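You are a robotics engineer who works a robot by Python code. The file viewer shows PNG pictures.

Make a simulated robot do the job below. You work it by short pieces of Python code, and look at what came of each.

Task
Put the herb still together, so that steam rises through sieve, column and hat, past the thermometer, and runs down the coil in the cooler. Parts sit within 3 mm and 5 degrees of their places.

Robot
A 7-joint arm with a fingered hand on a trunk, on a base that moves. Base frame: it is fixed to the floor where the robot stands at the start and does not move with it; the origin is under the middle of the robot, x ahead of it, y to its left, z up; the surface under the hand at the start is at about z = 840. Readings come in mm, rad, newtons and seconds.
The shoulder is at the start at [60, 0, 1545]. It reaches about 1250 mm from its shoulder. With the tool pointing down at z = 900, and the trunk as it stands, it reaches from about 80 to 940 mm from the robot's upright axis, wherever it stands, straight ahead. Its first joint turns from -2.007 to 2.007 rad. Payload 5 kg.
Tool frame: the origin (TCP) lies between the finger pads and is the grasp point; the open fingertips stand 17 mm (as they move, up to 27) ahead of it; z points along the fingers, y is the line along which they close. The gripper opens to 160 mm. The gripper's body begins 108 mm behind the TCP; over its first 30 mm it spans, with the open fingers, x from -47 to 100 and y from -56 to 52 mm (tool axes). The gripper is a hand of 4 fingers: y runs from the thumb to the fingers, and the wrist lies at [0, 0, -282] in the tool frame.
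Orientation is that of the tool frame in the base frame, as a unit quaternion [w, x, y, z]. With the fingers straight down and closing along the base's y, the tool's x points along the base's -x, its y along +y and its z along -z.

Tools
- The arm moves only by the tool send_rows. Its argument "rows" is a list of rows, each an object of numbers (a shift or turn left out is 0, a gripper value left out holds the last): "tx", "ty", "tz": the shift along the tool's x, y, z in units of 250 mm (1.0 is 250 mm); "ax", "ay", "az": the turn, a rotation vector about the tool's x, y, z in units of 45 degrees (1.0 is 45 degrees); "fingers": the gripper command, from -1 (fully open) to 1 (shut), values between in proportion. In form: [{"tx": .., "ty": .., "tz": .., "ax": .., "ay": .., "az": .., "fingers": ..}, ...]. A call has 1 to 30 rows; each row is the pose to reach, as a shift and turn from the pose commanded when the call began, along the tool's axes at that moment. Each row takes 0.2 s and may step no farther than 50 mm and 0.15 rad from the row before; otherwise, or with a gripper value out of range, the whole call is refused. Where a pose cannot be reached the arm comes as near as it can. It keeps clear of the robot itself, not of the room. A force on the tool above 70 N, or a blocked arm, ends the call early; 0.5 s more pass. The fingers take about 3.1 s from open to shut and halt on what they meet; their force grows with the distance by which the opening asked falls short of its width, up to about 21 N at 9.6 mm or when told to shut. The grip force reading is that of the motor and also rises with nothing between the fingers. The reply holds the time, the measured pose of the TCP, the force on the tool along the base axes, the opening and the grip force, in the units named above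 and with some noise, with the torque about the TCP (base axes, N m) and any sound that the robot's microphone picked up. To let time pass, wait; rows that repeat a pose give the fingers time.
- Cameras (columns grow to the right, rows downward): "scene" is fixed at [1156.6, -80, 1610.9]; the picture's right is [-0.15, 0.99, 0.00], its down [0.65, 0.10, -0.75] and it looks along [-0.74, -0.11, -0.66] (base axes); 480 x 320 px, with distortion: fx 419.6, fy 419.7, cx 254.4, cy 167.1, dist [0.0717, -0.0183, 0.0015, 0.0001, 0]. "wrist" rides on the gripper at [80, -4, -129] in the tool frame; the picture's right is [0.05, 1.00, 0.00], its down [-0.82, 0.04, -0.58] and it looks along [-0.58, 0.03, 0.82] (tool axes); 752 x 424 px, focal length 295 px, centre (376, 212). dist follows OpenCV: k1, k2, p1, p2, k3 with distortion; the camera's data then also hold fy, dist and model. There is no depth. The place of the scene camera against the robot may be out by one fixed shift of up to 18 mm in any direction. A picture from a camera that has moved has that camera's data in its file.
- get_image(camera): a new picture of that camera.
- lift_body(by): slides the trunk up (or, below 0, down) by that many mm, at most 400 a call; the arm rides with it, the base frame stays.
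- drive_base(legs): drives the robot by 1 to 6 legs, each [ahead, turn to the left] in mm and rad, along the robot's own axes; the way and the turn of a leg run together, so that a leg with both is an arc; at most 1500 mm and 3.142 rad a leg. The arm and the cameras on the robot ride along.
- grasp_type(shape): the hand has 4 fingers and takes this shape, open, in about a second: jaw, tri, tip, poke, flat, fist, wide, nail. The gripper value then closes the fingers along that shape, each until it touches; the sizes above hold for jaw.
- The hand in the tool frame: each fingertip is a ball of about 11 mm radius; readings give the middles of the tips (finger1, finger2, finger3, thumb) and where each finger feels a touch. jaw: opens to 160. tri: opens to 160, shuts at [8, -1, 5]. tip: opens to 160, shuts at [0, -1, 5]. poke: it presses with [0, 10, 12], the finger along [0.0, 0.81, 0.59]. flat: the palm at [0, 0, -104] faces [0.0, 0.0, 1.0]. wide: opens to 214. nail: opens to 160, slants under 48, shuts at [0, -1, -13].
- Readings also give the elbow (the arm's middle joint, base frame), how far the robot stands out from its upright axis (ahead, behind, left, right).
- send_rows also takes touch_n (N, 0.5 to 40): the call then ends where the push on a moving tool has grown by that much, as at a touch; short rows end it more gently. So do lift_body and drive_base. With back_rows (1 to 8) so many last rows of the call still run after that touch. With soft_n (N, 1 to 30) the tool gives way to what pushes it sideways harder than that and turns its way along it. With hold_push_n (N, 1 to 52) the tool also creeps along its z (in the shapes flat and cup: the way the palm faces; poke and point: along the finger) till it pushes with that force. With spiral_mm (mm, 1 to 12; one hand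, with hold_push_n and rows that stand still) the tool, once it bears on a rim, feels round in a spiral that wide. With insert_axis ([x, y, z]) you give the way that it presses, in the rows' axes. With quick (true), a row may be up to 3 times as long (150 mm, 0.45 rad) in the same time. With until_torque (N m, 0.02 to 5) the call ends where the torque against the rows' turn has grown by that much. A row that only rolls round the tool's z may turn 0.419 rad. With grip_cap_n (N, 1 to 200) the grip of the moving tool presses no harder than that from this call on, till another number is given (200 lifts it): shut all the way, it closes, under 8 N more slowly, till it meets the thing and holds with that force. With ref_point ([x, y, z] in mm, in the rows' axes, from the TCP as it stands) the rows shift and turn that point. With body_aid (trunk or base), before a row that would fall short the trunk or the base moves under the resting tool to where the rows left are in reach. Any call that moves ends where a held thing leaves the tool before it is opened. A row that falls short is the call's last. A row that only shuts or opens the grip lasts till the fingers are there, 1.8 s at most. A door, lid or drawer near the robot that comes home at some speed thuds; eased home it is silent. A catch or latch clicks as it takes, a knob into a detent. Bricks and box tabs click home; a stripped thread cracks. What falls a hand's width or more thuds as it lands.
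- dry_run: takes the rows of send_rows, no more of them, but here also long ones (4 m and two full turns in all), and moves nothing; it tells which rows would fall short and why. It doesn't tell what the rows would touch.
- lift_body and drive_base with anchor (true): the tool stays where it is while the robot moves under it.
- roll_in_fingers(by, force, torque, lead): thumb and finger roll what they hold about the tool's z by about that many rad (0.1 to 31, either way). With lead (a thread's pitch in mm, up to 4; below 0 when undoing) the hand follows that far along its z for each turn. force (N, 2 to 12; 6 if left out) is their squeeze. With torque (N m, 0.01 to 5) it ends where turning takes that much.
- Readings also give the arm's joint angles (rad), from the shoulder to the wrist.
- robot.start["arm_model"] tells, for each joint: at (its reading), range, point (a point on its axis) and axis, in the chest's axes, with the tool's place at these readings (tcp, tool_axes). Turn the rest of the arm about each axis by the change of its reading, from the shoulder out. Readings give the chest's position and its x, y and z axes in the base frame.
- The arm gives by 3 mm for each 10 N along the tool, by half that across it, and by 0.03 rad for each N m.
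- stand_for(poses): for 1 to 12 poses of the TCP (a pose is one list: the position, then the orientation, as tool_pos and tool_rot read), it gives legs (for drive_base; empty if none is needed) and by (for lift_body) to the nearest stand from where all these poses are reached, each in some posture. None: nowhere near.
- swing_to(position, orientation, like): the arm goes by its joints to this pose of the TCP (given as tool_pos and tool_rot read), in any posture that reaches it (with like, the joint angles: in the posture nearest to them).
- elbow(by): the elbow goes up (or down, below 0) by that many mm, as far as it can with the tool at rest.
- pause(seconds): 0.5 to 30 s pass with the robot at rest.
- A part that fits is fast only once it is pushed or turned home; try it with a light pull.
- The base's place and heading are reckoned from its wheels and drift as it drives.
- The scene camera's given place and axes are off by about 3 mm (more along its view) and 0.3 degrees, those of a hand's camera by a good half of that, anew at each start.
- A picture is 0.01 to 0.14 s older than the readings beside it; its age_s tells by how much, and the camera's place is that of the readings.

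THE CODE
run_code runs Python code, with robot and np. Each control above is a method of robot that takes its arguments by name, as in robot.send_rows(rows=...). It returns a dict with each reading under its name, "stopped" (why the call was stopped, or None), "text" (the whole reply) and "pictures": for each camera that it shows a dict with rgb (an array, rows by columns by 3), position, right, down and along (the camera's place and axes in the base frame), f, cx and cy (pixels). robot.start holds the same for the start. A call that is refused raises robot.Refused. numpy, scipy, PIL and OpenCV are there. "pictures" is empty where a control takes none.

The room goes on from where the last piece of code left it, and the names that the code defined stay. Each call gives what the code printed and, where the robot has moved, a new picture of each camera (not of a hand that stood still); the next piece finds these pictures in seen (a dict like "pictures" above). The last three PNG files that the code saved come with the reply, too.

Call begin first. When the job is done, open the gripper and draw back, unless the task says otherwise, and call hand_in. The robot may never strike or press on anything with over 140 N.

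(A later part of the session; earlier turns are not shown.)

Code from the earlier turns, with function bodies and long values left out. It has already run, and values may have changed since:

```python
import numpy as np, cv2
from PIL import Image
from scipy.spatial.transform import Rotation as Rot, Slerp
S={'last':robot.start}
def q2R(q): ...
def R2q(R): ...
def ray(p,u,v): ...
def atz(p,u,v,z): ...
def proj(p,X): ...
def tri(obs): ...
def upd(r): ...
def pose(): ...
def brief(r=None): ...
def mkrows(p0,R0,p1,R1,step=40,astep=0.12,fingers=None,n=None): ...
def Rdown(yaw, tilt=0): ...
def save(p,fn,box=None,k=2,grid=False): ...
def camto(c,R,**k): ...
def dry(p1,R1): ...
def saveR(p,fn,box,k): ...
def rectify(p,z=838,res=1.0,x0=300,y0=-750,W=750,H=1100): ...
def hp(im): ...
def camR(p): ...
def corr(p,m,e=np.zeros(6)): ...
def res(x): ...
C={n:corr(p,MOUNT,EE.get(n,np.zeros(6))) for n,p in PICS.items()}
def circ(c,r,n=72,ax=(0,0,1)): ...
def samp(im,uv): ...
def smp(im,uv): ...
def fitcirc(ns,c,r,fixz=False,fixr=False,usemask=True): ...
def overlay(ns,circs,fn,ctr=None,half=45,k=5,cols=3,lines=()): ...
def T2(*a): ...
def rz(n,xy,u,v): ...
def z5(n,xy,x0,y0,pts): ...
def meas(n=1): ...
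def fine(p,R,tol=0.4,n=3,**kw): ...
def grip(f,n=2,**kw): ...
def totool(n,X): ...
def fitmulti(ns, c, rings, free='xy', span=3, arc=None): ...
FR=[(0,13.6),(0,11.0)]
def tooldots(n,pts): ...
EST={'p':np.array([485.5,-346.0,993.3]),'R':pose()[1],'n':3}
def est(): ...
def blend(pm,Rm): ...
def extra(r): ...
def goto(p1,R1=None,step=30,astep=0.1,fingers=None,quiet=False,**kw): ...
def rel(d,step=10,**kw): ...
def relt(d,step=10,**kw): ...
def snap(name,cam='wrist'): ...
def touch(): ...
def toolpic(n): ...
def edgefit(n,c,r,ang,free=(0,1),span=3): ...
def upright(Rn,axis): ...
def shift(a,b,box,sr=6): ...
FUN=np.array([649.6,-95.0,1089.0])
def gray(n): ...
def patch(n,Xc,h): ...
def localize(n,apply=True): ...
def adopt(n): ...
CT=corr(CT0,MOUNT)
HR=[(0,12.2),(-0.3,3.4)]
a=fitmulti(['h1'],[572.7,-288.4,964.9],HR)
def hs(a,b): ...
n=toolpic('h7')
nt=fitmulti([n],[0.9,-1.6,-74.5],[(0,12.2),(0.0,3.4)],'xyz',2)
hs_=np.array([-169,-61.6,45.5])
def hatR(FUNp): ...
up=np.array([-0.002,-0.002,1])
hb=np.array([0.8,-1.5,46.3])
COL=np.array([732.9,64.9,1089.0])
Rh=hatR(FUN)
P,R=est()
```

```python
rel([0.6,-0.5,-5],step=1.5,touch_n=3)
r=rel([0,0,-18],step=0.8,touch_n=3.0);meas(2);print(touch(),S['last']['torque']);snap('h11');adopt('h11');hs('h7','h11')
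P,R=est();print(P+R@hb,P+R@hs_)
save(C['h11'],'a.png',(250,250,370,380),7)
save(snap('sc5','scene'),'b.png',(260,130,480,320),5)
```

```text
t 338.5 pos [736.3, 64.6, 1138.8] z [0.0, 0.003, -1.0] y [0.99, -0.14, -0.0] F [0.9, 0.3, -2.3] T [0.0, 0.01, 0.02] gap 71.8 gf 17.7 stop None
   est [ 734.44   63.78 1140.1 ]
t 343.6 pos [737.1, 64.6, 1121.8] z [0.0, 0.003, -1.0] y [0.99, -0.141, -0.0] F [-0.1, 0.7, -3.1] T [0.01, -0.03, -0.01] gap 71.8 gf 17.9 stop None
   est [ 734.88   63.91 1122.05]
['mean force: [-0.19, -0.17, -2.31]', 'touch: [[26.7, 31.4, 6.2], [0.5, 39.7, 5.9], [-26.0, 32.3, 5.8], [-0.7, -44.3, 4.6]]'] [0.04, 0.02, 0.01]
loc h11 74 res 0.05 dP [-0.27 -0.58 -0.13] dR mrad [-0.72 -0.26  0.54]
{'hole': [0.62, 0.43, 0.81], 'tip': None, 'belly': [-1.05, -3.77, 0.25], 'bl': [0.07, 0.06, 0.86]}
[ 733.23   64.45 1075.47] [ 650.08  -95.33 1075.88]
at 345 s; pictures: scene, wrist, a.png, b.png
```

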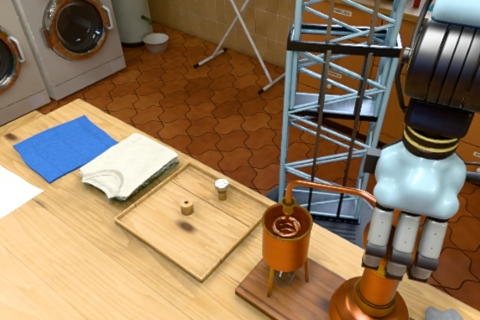

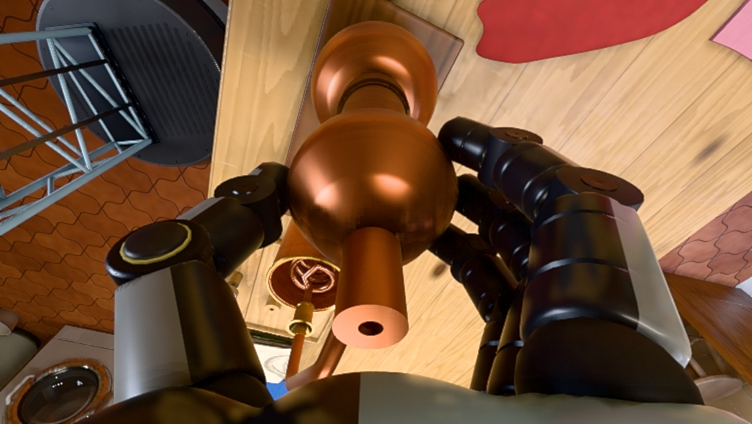

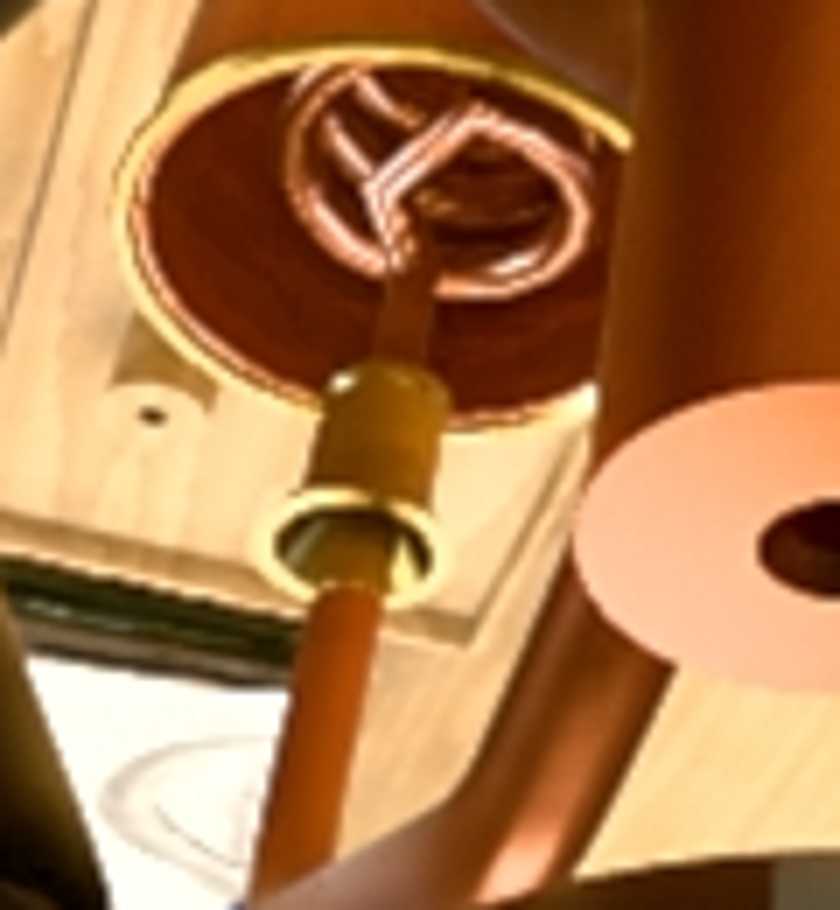

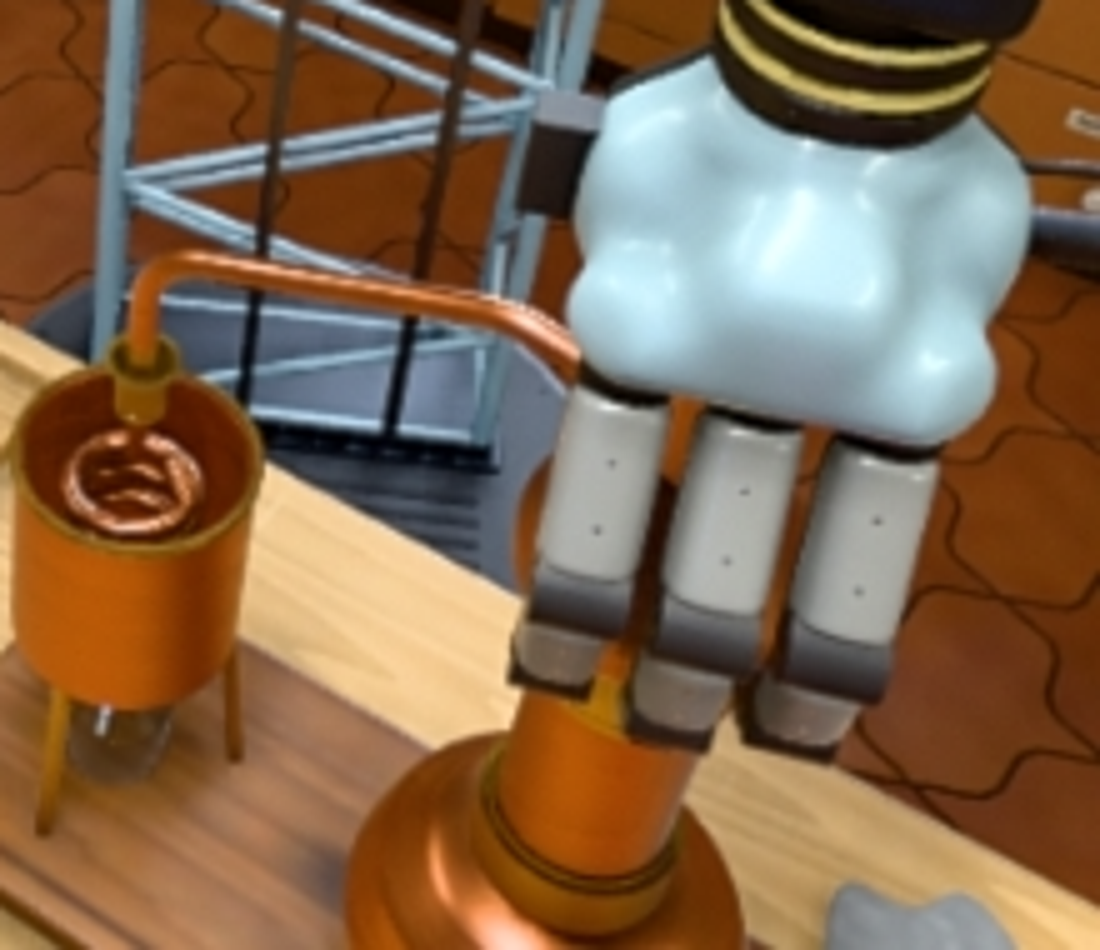

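```python
r=rel([0,0,-10],step=0.6,touch_n=4.0);meas(2);print(touch(),S['last']['torque']);snap('h12');adopt('h12');hs('h7','h12')
P,R=est();print(P+R@hb,P+R@hs_)
r=rel([0,0,-6],step=0.5,touch_n=7.0);meas(2);print(touch(),S['last']['torque']);snap('h13');adopt('h13');hs('h7','h13')
P,R=est();print(P+R@hb,P+R@hs_)
```

```text
!! ["stopped in row 11: the force on the tool changed by as much as was asked; the commanded pose now lies on the row's line, as far along as the tool got"]
t 347.3 pos [735.4, 64.1, 1117.9] z [0.009, 0.002, -1.0] y [0.99, -0.141, 0.008] F [-1.8, -0.3, -1.6] T [-0.01, 0.02, 0.03] gap 71.8 gf 17.5 stop stopped in row 11: the force on the tool changed by as much as was asked; the commanded pose now lies on the row's line, as far along as the tool got
   est [ 735.4   64.1 1117.9]
['mean force: [-0.86, -0.5, -1.68]', 'touch: [[26.9, 32.1, 6.1], [1.0, 39.7, 6.2], [-26.7, 31.8, 6.0], [-1.0, -43.8, 3.7]]'] [-0.03, 0.04, -0.04]
loc h12 71 res 0.1 dP [-1.17 -0.71  0.03] dR mrad [0.83 1.71 0.87]
{'hole': [0.52, -0.14, 0.89], 'tip': [-3.86, -3.54, 0.23], 'belly': [-0.91, 6.01, 0.23], 'bl': [-0.03, -0.04, 0.81]}
[ 733.08   64.11 1071.6 ] [ 649.85  -95.63 1071.34]
!! ["stopped in row 7: the force on the tool changed by as much as was asked; the commanded pose now lies on the row's line, as far along as the tool got"]
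t 350.1 pos [735.4, 64.2, 1117.8] z [0.009, 0.002, -1.0] y [0.99, -0.141, 0.008] F [0.1, -0.5, -0.8] T [-0.01, 0.04, -0.01] gap 71.8 gf 18.1 stop stopped in row 7: the force on the tool changed by as much as was asked; the commanded pose now lies on the row's line, as far along as the tool got
   est [ 735.4   64.2 1117.8]
['mean force: [-0.71, -0.27, -1.42]', 'touch: [[26.5, 31.9, 5.9], [0.2, 40.2, 6.1], [-26.3, 32.0, 6.3], [-0.8, -43.8, 4.3]]'] [-0.02, 0.04, -0.01]
loc h13 73 res 0.09 dP [-1.24 -0.81 -0.18] dR mrad [-0.03  2.6   1.24]
{'hole': [0.49, -0.25, 0.85], 'tip': [-4.01, -3.33, 0.22], 'belly': [-1.41, -3.37, 0.22], 'bl': [-0.08, 0.01, 0.81]}
[ 733.06   64.5  1071.32] [ 649.8   -95.23 1071.26]
at 351 s; pictures: scene, wrist
```

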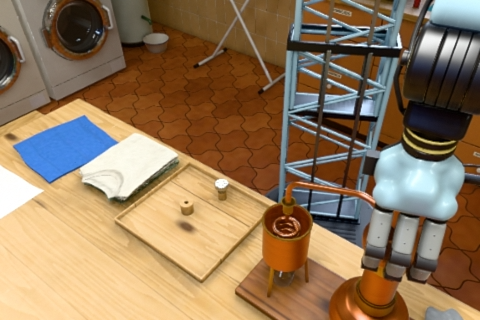

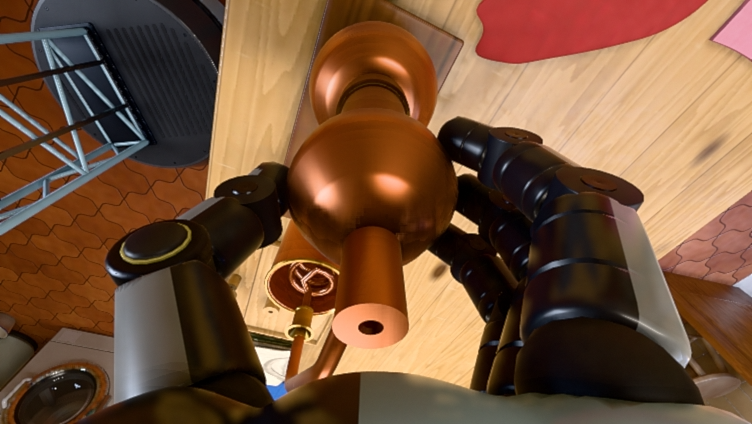

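```python
grip(-0.15,2);grip(-0.45,2);snap('h14');hs('h13','h14')
rel([0,0,60],step=5,touch_n=3);snap('h15');adopt('h15')
rel([0,0,70],step=10);snap('h16');adopt('h16')
goto([735,62,1260],Rdown(-98,20),step=8,astep=.06);snap('h17');adopt('h17')
HH=fitmulti(['h15','h16','h17'],[733,64.5,1192.7],HR,'xyz',2);print(HH)
overlay(['h15','h16','h17'],[[*HH,12.2],[*HH,3.4]],'a.png',half=45,k=5,cols=3)
```

```text
t 352.7 pos [735.5, 64.4, 1117.7] z [0.009, 0.002, -1.0] y [0.99, -0.141, 0.008] F [0.5, 0.2, -0.7] T [-0.01, 0.04, -0.01] gap 93.5 gf 0.0 stop None
[[30.7, 56.3, 5.9], [0.1, 56.8, 5.9], [-29.8, 56.6, 7.3], [0.1, -59.6, 4.8]] []
t 353.9 pos [735.5, 64.4, 1117.7] z [0.009, 0.002, -1.0] y [0.99, -0.141, 0.008] F [1.0, 0.9, -0.4] T [-0.01, 0.02, 0.01] gap 113.5 gf 0.1 stop None
[[30.6, 68.5, 6.8], [-0.3, 68.0, 7.6], [-30.8, 67.9, 7.2], [0.3, -71.2, 4.1]] []
{'hole': [-0.14, 0.21, 0.95], 'tip': [-0.39, 0.43, 0.84], 'belly': [1.11, 0.15, 0.52], 'bl': [-0.47, 0.49, 0.55]}
t 356.7 pos [735.4, 65.1, 1178.0] z [0.01, 0.004, -1.0] y [0.99, -0.141, 0.01] F [0.3, 0.5, -0.1] T [0.04, -0.03, 0.02] gap 114.3 gf 0.0 stop None
   est [ 734.36   63.68 1177.68]
loc h15 118 res 0.11 dP [-1.13 -0.31 -0.16] dR mrad [ 0.04 -2.61  0.73]
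t 358.8 pos [736.1, 63.4, 1247.9] z [0.01, 0.004, -1.0] y [0.99, -0.141, 0.01] F [0.0, 0.1, 0.3] T [-0.02, 0.02, 0.0] gap 114.3 gf 0.2 stop None
   est [ 733.6    63.01 1247.46]
loc h16 160 res 0.08 dP [0.17 0.28 0.27] dR mrad [-0.91  0.33  0.77]
t 360.7 pos [738.2, 61.8, 1259.7] z [0.046, 0.337, -0.94] y [0.991, -0.137, -0.001] F [0.4, -0.5, -0.1] T [-0.04, 0.01, 0.05] gap 114.3 gf 0.1 stop None
   est [ 735.53   61.97 1259.95]
loc h17 185 res 0.09 dP [ 1.1  -1.09 -0.21] dR mrad [-0.3   1.43  3.04]
[ 732.84   63.51 1192.58]
at 361 s; pictures: scene, wrist, a.png
```

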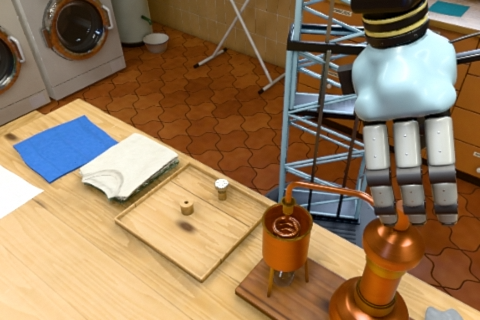

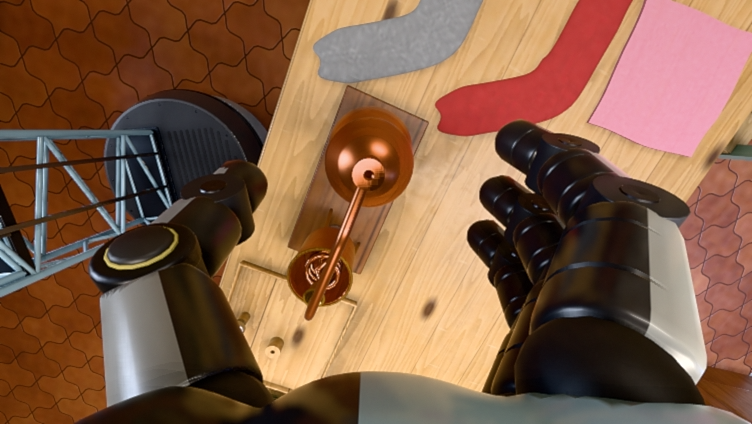

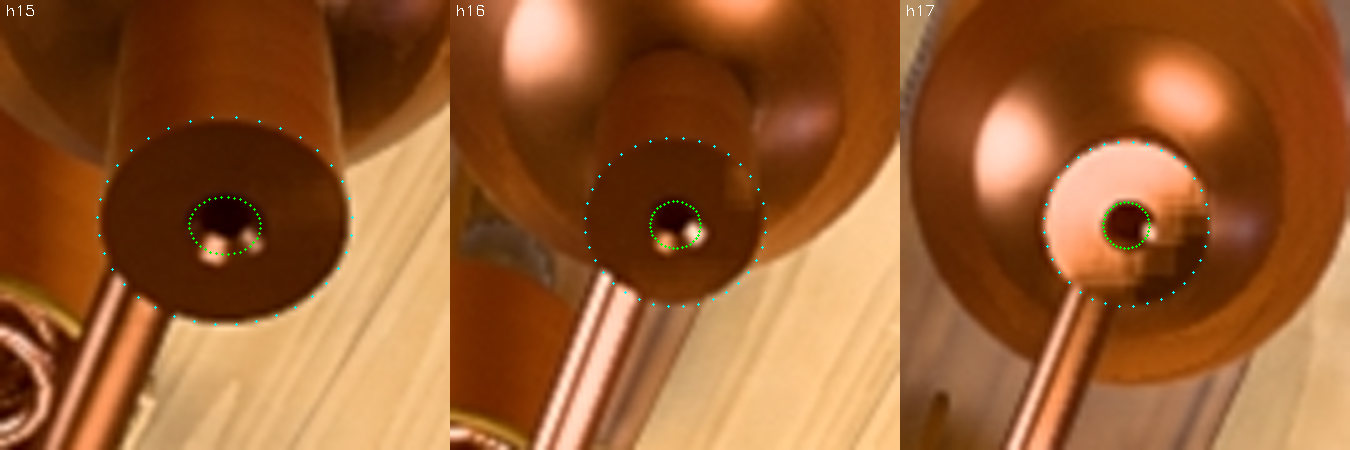

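```python
Rt=Rdown(-98)
goto([735,62,1290],Rt,step=15,astep=.08)
goto([450,-250,1280],Rt,step=30)
goto([426.6,-271.5,1040],Rt,step=25)
upd(robot.grasp_type(shape='tip'));grip(0.32,3);snap('e1');adopt('e1')
TRG=[(0,15.9)]
a=fitmulti(['e1'],[426.6,-271.5,894.3],TRG);print(a)
goto([a[0],a[1],935],Rt,step=10);snap('e2');adopt('e2')
a=fitmulti(['e2'],a,TRG);print(a,totool('e2',a))
overlay(['e1','e2'],[[*a,15.9],[a[0],a[1],885,16.6]],'a.png',half=50,k=7,cols=2)
```

```text
t 362.2 pos [735.5, 63.6, 1290.1] z [-0.001, 0.002, -1.0] y [0.99, -0.141, -0.002] F [0.3, 0.2, -0.3] T [-0.01, 0.04, -0.02] gap 114.3 gf 0.1 stop None
   est [ 735.08   62.27 1290.02]
t 366.0 pos [448.4, -246.6, 1281.0] z [-0.001, 0.002, -1.0] y [0.99, -0.14, -0.002] F [0.3, -0.2, 0.3] T [-0.01, -0.02, 0.01] gap 114.3 gf 0.0 stop None
   est [ 449.47 -248.87 1280.33]
t 368.5 pos [423.9, -266.7, 1040.8] z [-0.001, 0.002, -1.0] y [0.99, -0.141, -0.002] F [-0.7, 0.6, -1.1] T [-0.03, 0.0, -0.01] gap 114.3 gf 0.0 stop None
Traceback (most recent call last):
  File "code64", line 5, in <module>
    goto([426.6,-271.5,1040],Rt,step=25)
    ~~~~^^^^^^^^^^^^^^^^^^^^^^^^^^^^^^^^
  File "code26", line 29, in goto
    if not r['stopped'] and not (kw.get('soft_n') or kw.get('hold_push_n')): brief(r);raise RuntimeError('off by %.1f'%err)
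                                                                                      ^^^^^^^^^^^^^^^^^^^^^^^^^^^^^^^^^^^^^
RuntimeError: off by 5.6
at 369 s; pictures: scene, wrist
```

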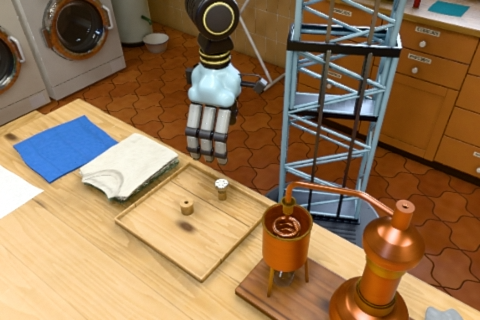

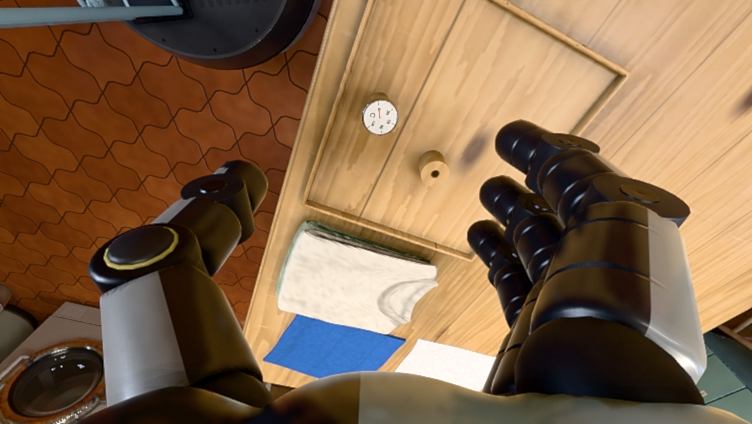

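```python
upd(robot.grasp_type(shape='tip'));grip(0.32,3);snap('e1');adopt('e1')
TRG=[(0,15.9)]
a=fitmulti(['e1'],[426.6,-271.5,894.3],TRG);print(a)
goto([a[0],a[1],935],Rt,step=10);snap('e2');adopt('e2')
a=fitmulti(['e2'],a,TRG);print(a,totool('e2',a))
overlay(['e1','e2'],[[*a,15.9],[a[0],a[1],885,16.6]],'a.png',half=50,k=7,cols=2)
```

```text
t 372.4 pos [424.0, -267.0, 1040.9] z [-0.001, 0.002, -1.0] y [0.99, -0.141, -0.002] F [-0.6, -0.4, 0.3] T [0.02, 0.04, 0.02] gap 54.3 gf 0.0 stop None
[[29.2, 121.9, -12.0], [-0.9, 37.2, 6.4], [-29.9, 125.4, -15.4], [0.9, -40.3, 4.5]] []
loc e1 72 res 0.17 dP [-0.48 -0.4  -1.33] dR mrad [-2.25 -1.3  -0.48]
[ 426.63 -271.34  894.3 ]
t 375.0 pos [428.5, -272.9, 935.1] z [-0.001, 0.002, -1.0] y [0.99, -0.141, -0.002] F [1.2, 0.6, -0.1] T [0.0, 0.01, 0.01] gap 54.3 gf 0.1 stop None
   est [ 427.25 -271.86  935.03]
loc e2 50 res 0.17 dP [-0.67 -1.89 -0.53] dR mrad [1.05 0.07 0.15]
[ 426.57 -271.68  894.3 ] [ 2.81 -0.72 40.2 ]
at 375 s; pictures: scene, wrist, a.png
```

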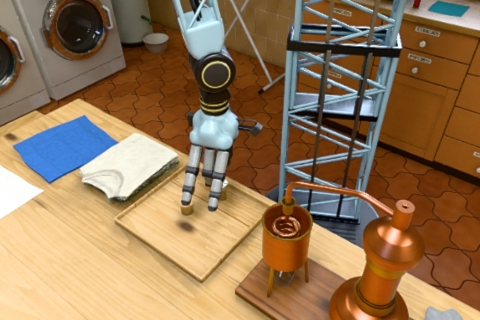

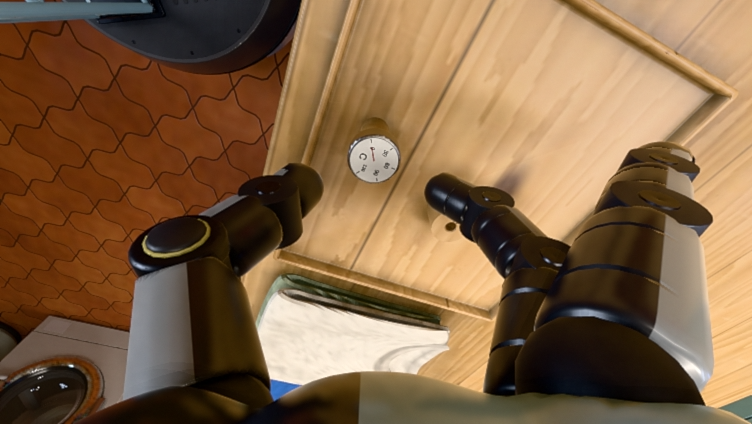

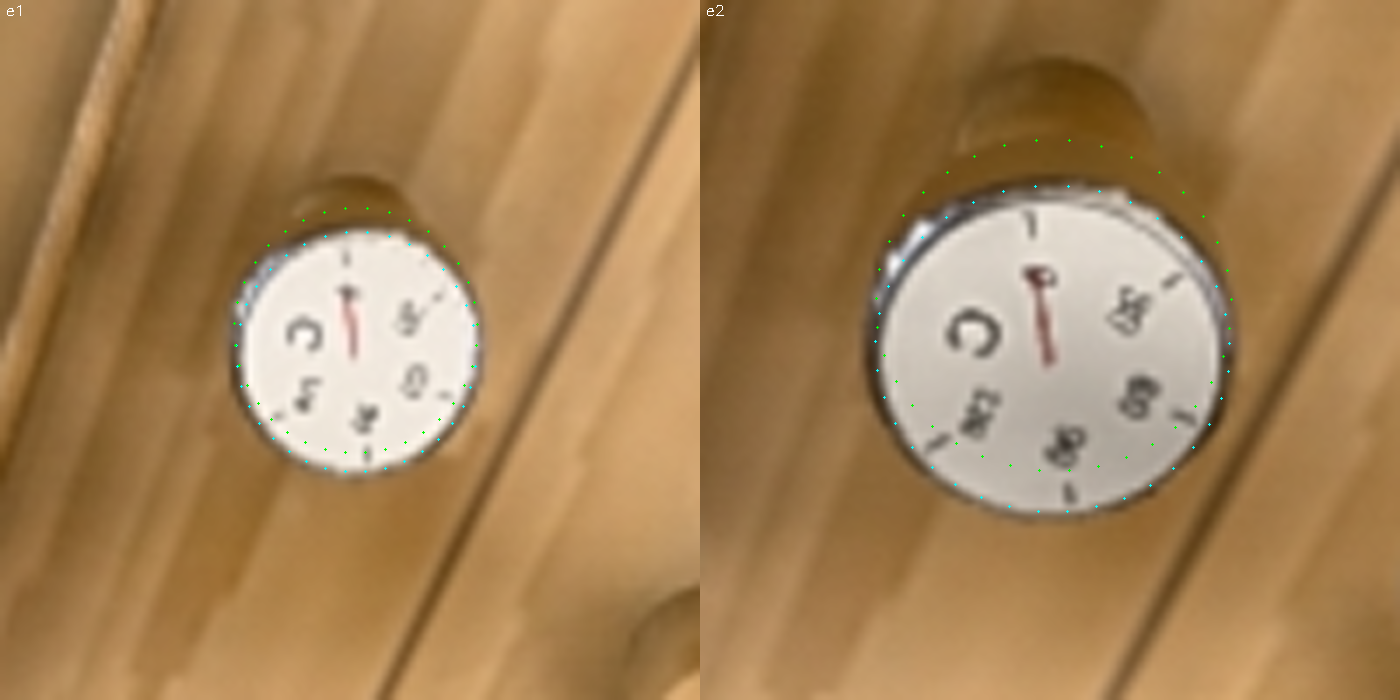

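```python
TH=np.array([426.6,-271.6,0])
goto(TH+[0,0,894.8],Rt,step=4,touch_n=3);meas();snap('e3');adopt('e3')
TRG=[(0,15.6),(-0.6,16.7)]
a=fitmulti(['e3'],[426.6,-271.6,894.5],TRG);t=totool('e3',a);print(a,t)
if abs(t[0])>1.1 or abs(t[1])>1.3:
    relt([t[0],t[1],0]);snap('e3');adopt('e3');a=fitmulti(['e3'],a,TRG);t=totool('e3',a);print(a,t)
overlay(['e3'],[[*a,15.6],[a[0],a[1],885,16.6]],'a.png',half=60,k=7,cols=1,lines=[tooldots('e3',S['last']['fingertips'][1::2])])
```

```text
t 377.4 pos [429.3, -269.7, 895.8] z [-0.001, 0.002, -1.0] y [0.99, -0.141, -0.002] F [0.1, -0.2, 0.2] T [0.02, 0.0, 0.0] gap 54.3 gf 0.1 stop None
   est [ 427.05 -271.28  894.97]
loc e3 36 res 0.43 dP [-0.4   0.16 -0.45] dR mrad [-1.17 -0.48 -1.31]
[ 426.73 -271.26  894.5 ] [-0.22  0.04  0.01]
at 378 s; pictures: scene, wrist, a.png
```

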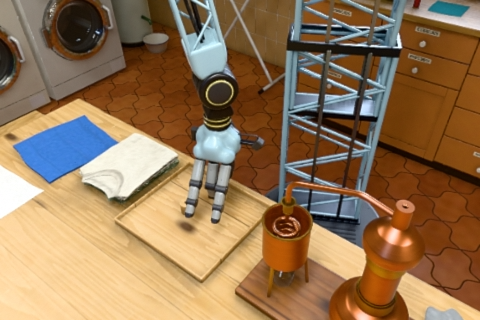

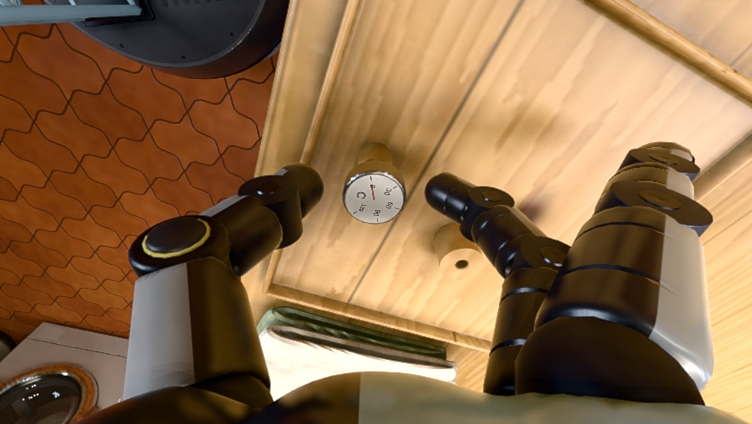

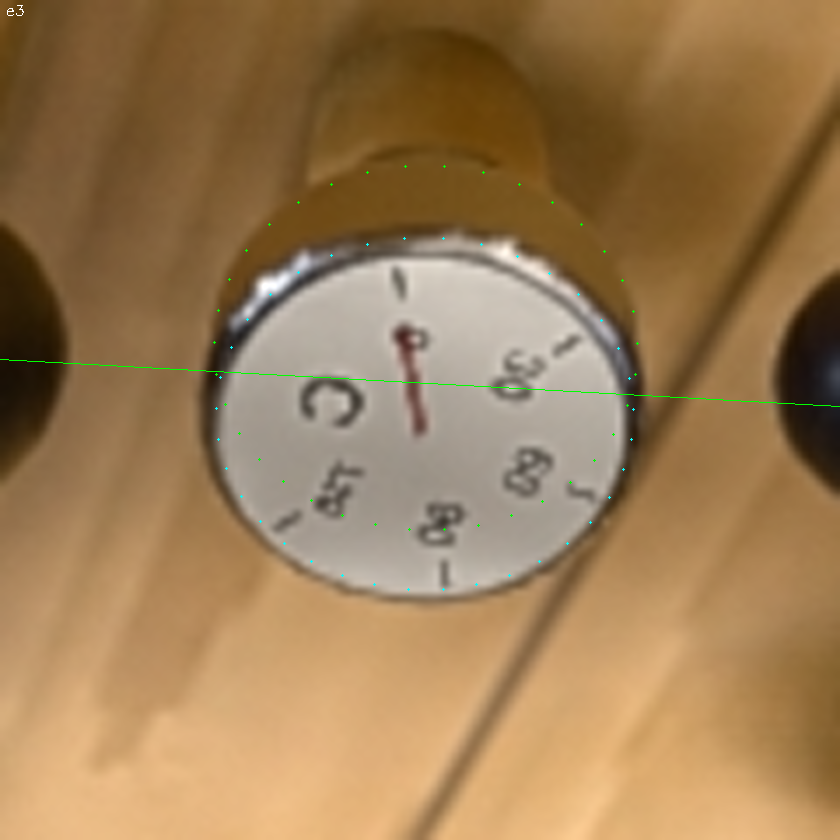

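```python
grip(0.5,1,grip_cap_n=3);grip(1,6,grip_cap_n=3);snap('e4');print(shift('e3','e4',(352,178,398,222)))
grip(1,3,grip_cap_n=8);meas();snap('e5');print(touch(),shift('e3','e5',(352,178,398,222)))
rel([0,0,10],step=2);meas(2);snap('e6');print(touch(),shift('e3','e6',(352,178,398,222)))
Image.fromarray(np.hstack([cv2.resize(C[n]['rgb'][130:240,325:425],None,fx=5,fy=5,interpolation=cv2.INTER_CUBIC) for n in ('e3','e5','e6')])).save('a.png')
```

```text
t 379.3 pos [429.5, -270.0, 896.2] z [-0.001, 0.002, -1.0] y [0.99, -0.141, -0.002] F [-0.5, -0.6, -0.3] T [0.01, -0.01, 0.0] gap 40.3 gf 0.1 stop None
[[29.8, 118.0, -10.4], [0.1, 28.5, 4.8], [-30.2, 122.1, -13.6], [-0.3, -31.8, 4.0]] []
t 381.3 pos [429.5, -270.0, 896.3] z [-0.001, 0.002, -1.0] y [0.99, -0.141, -0.002] F [-0.4, 0.0, 1.5] T [-0.03, 0.01, -0.01] gap 28.6 gf 3.2 stop None
[[29.8, 111.0, -4.2], [0.3, 26.3, 6.8], [-30.1, 111.1, -4.6], [-0.1, -26.3, 3.7]] []
[1.09 0.02 0.93]
t 382.4 pos [429.4, -270.0, 896.1] z [-0.001, 0.002, -1.0] y [0.99, -0.141, -0.002] F [-0.3, 0.4, -0.7] T [-0.03, 0.01, 0.02] gap 28.0 gf 8.2 stop None
[[29.9, 98.3, 2.7], [0.1, 25.4, 6.2], [-30.1, 96.0, 3.9], [-0.1, -26.3, 3.7]] []
['mean force: [-0.01, -0.07, -0.16]', 'touch: [-, [-1.5, 17.2, 5.9], -, [-2.3, -17.0, 3.9]]'] [1.08 0.38 0.77]
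t 384.3 pos [428.8, -269.9, 905.3] z [-0.001, 0.002, -1.0] y [0.99, -0.141, -0.002] F [0.1, -0.1, -0.5] T [0.01, 0.05, 0.01] gap 28.0 gf 7.3 stop None
   est [ 427.07 -270.85  904.64]
['mean force: [0.16, 0.28, -0.15]', 'touch: [-, [-1.2, 17.1, 6.5], -, [-1.2, -16.9, 3.5]]'] [1.07 0.34 0.78]
at 385 s; pictures: scene, wrist, a.png
```

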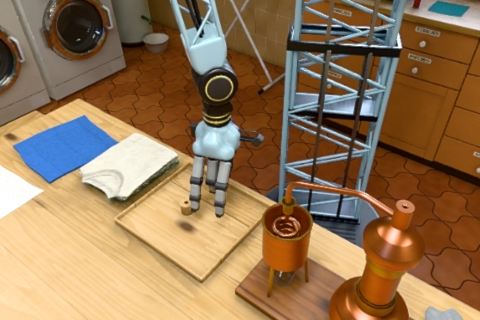

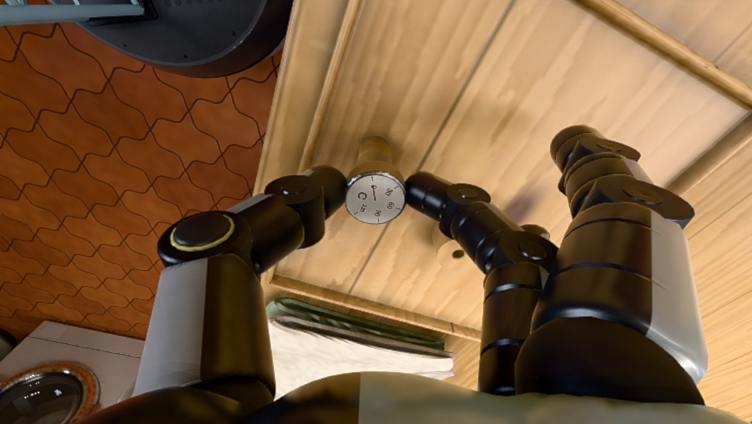

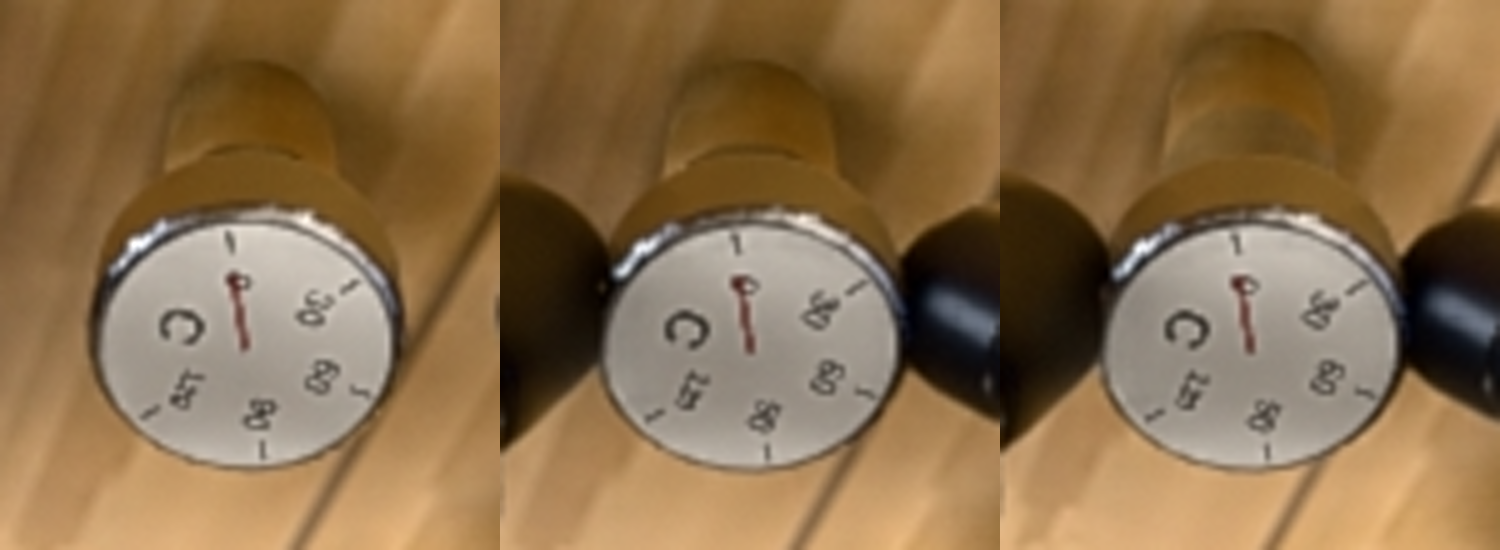

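```python
rel([0,0,35],step=3);meas(2);snap('e7');print(touch(),shift('e6','e7',(352,178,398,222)))
rel([0,0,100],step=10);snap('e8');adopt('e8');print(shift('e6','e8',(352,178,398,222)))
print('holder',fitmulti(['e8'],[426.6,-271.6,869],[(0,10.7)],span=2))
goto([520,-200,1290],Rt,step=15);meas();snap('e9');print(shift('e6','e9',(352,178,398,222)))
Image.fromarray(np.hstack([cv2.resize(C[n]['rgb'][100:240,325:425],None,fx=5,fy=5,interpolation=cv2.INTER_CUBIC) for n in ('e7','e8','e9')])).save('a.png')
p=snap('sc6','scene');u,v=proj(p,EST['p']-[0,0,20])[0].astype(int);print(u,v);save(p,'b.png',(u-40,max(v-40,0),u+40,v+40),9)
```

```text
t 388.0 pos [428.5, -270.0, 940.7] z [-0.001, 0.002, -1.0] y [0.99, -0.141, -0.002] F [0.1, 0.3, -0.6] T [-0.02, 0.02, 0.0] gap 28.0 gf 7.7 stop None
   est [ 427.32 -270.74  940.16]
['mean force: [0.07, 0.03, -0.28]', 'touch: [-, [-2.1, 17.2, 5.3], -, [-1.7, -16.7, 4.1]]'] [-0.79  0.08  0.89]
t 391.6 pos [427.2, -268.5, 1039.7] z [-0.001, 0.002, -1.0] y [0.99, -0.141, -0.002] F [0.0, -0.4, 0.8] T [-0.01, 0.01, 0.0] gap 28.0 gf 8.5 stop None
   est [ 427.2  -270.55 1040.12]
loc e8 63 res 0.1 dP [-0.7   0.32 -0.85] dR mrad [-0.76  0.51 -0.28]
[-0.81  0.15  0.87]
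holder [ 426.5  -271.14  869.  ]
t 395.9 pos [522.4, -199.6, 1292.0] z [0.002, 0.001, -1.0] y [0.99, -0.14, 0.001] F [-0.1, -0.5, -0.6] T [0.01, 0.01, 0.0] gap 28.0 gf 7.8 stop None
   est [ 520.8  -199.87 1290.67]
[-0.83  0.21  0.8 ]
240 64
at 396 s; pictures: scene, wrist, a.png, b.png
```

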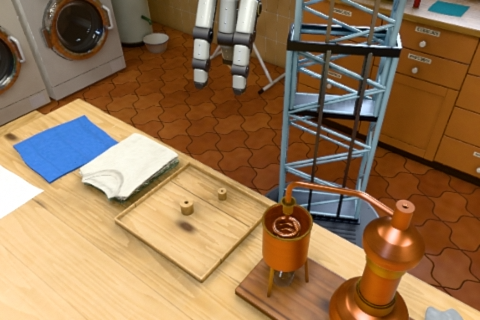

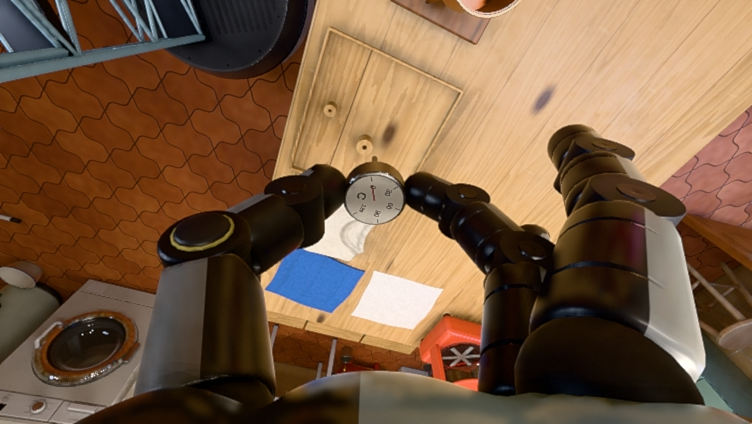

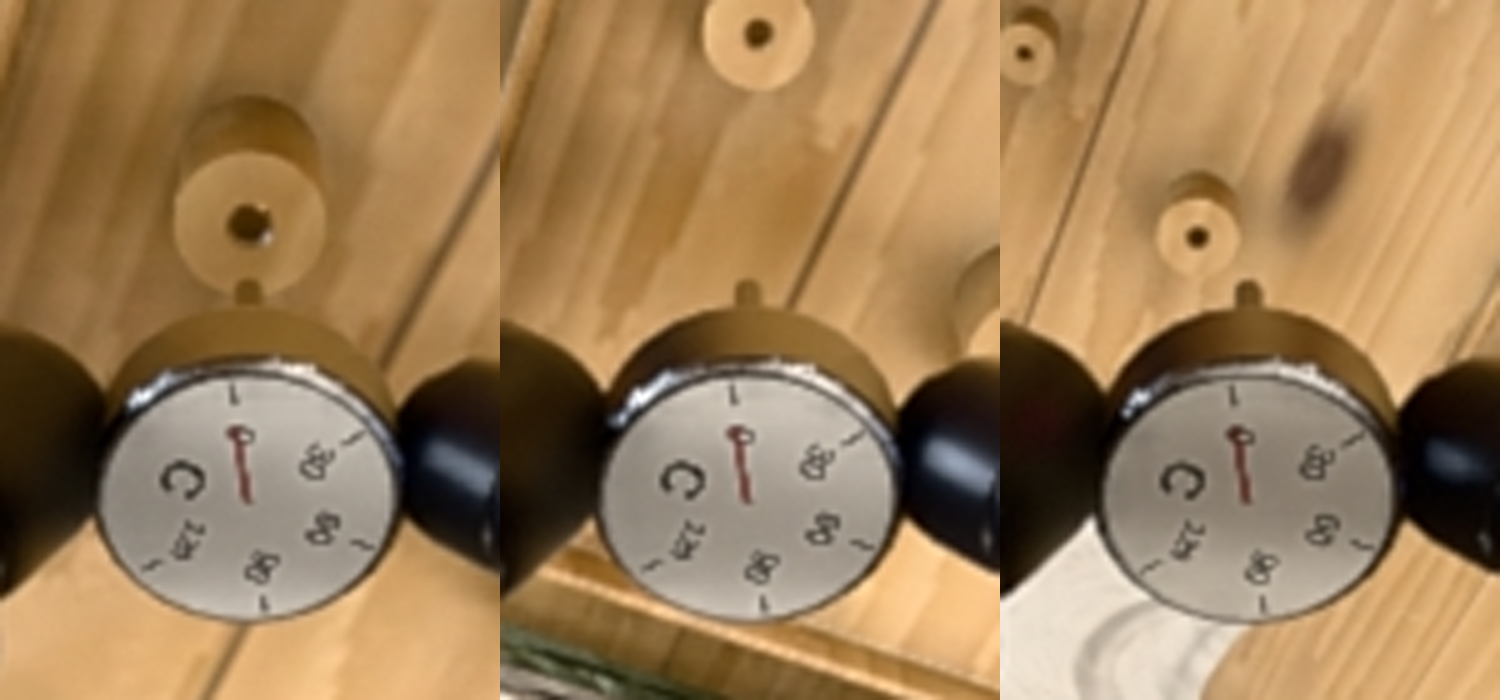

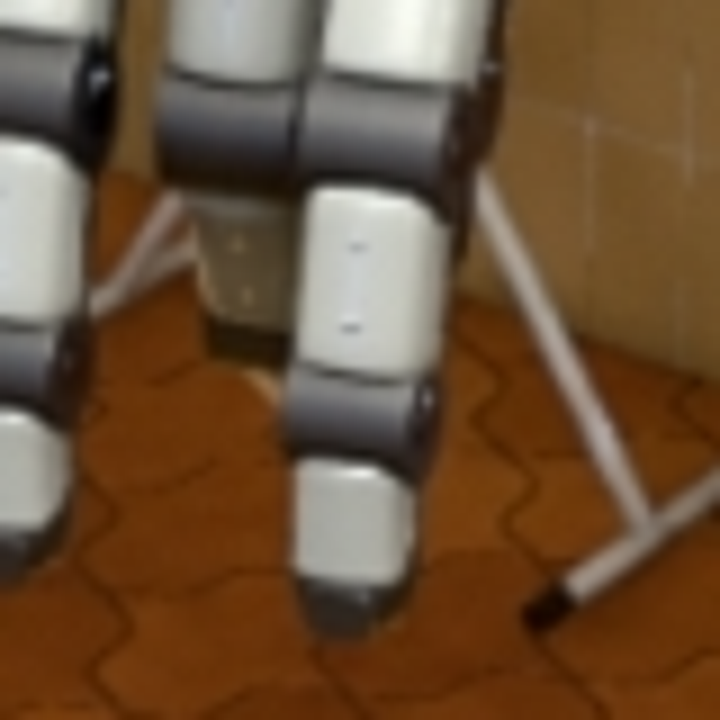

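```python
for z in (46,48,50,52): print(z,atz(CT,374.1,158.0,z))
n=toolpic('e9');fc=fitmulti([n],[-1,0,-1],[(0,15.3)],'xy',2);print('face',fc,atz(CT,373.8,199.3,-1),'bottom rim',edgefit(n,[-1,0,10.5],16.6,np.arange(-60,61,4),span=2))
st=atz(CT,374.1,158.0,50.)
goto([HH[0],HH[1],1295],Rt,step=15);snap('e10');adopt('e10')
print(fitmulti(['e10'],HH,HR,span=2))
goto(HH+[0,0,25]-Rt@st,Rt,step=5);meas();snap('e11');adopt('e11');print(shift('e9','e11',(352,178,398,222)))
a=fitmulti(['e11'],HH,HR,span=2);print(a);P,R=est();print('tip',P+R@st)
overlay(['e10','e11'],[[*HH,12.2],[*HH,3.4]],'a.png',half=45,k=8,cols=2)
```

```text
46 [ 1.11 -0.54 46.  ]
48 [ 0.18 -0.51 48.  ]
50 [-0.76 -0.49 50.  ]
52 [-1.69 -0.46 52.  ]
face [-1.81 -0.19 -1.  ] [-0.32 -0.17 -1.  ] bottom rim [-0.64  0.05 10.5 ]
t 401.7 pos [733.3, 63.2, 1296.8] z [0.006, 0.002, -1.0] y [0.99, -0.14, 0.005] F [-0.1, 0.9, -0.5] T [0.0, 0.02, 0.04] gap 28.1 gf 8.1 stop None
   est [ 732.99   63.41 1295.6 ]
loc e10 116 res 0.08 dP [-0.11  0.04  0.84] dR mrad [-1.14 -2.65  0.47]
[ 733.97   64.02 1192.58]
t 403.3 pos [734.6, 65.4, 1266.0] z [-0.004, -0.001, -1.0] y [0.99, -0.14, -0.004] F [-0.3, -0.1, -0.3] T [0.03, -0.01, -0.02] gap 28.1 gf 8.2 stop None
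   est [ 733.62   64.39 1267.32]
loc e11 115 res 0.08 dP [-1.48 -0.12 -0.2 ] dR mrad [-0.53  1.18  0.22]
[-0.01  0.1   0.84]
[ 733.7    63.71 1192.58]
tip [ 731.48   63.59 1216.94]
at 404 s; pictures: scene, wrist, a.png
```

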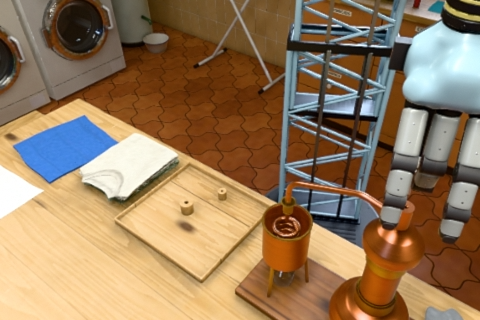

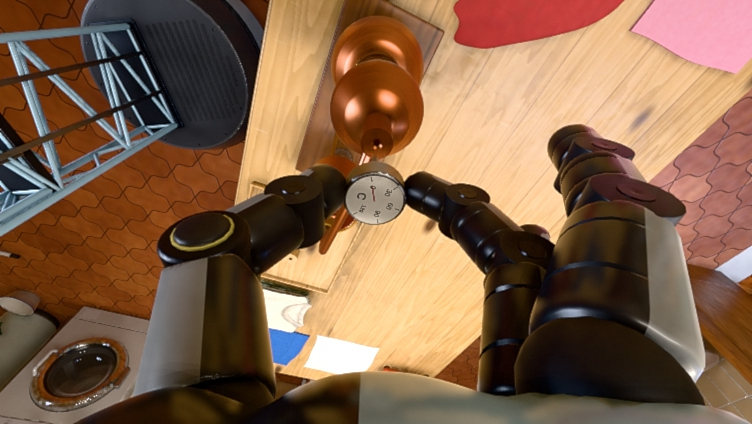

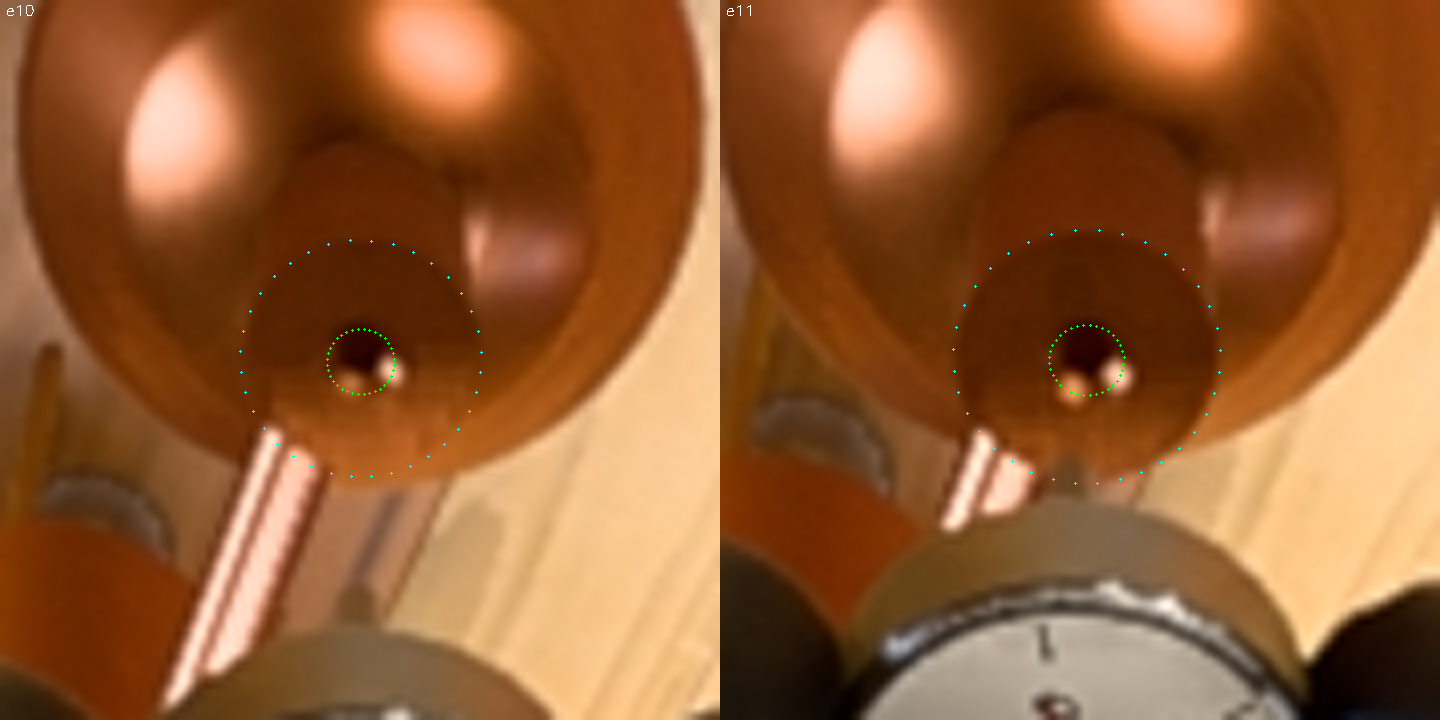

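```python
HH=np.array([733.0,63.6,1192.6])
P,R=est();rel(HH+[0,0,5]-(P+R@st),step=2,touch_n=2);meas();snap('e12');adopt('e12');P,R=est();print('tip',P+R@st)
im=C['e12']['rgb'][125:185,345:405].astype(np.float32)
Image.fromarray(cv2.resize((255*(im/200)**0.6).clip(0,255).astype(np.uint8),None,fx=12,fy=12,interpolation=cv2.INTER_CUBIC)).save('b.png')
overlay(['e12'],[[*HH,12.2],[*HH,3.4],[*(P+R@st),1.8]],'a.png',half=35,k=10,cols=1)
```

```text
t 406.2 pos [734.7, 67.2, 1249.6] z [-0.004, -0.001, -1.0] y [0.99, -0.14, -0.004] F [-0.6, 0.5, 0.0] T [0.0, -0.02, -0.03] gap 28.1 gf 7.4 stop None
   est [ 733.85   64.8  1247.93]
loc e12 118 res 0.09 dP [-0.87  0.3   0.3 ] dR mrad [ 0.11 -0.47  0.32]
tip [ 732.29   64.52 1198.24]
at 407 s; pictures: scene, wrist, b.png, a.png
```

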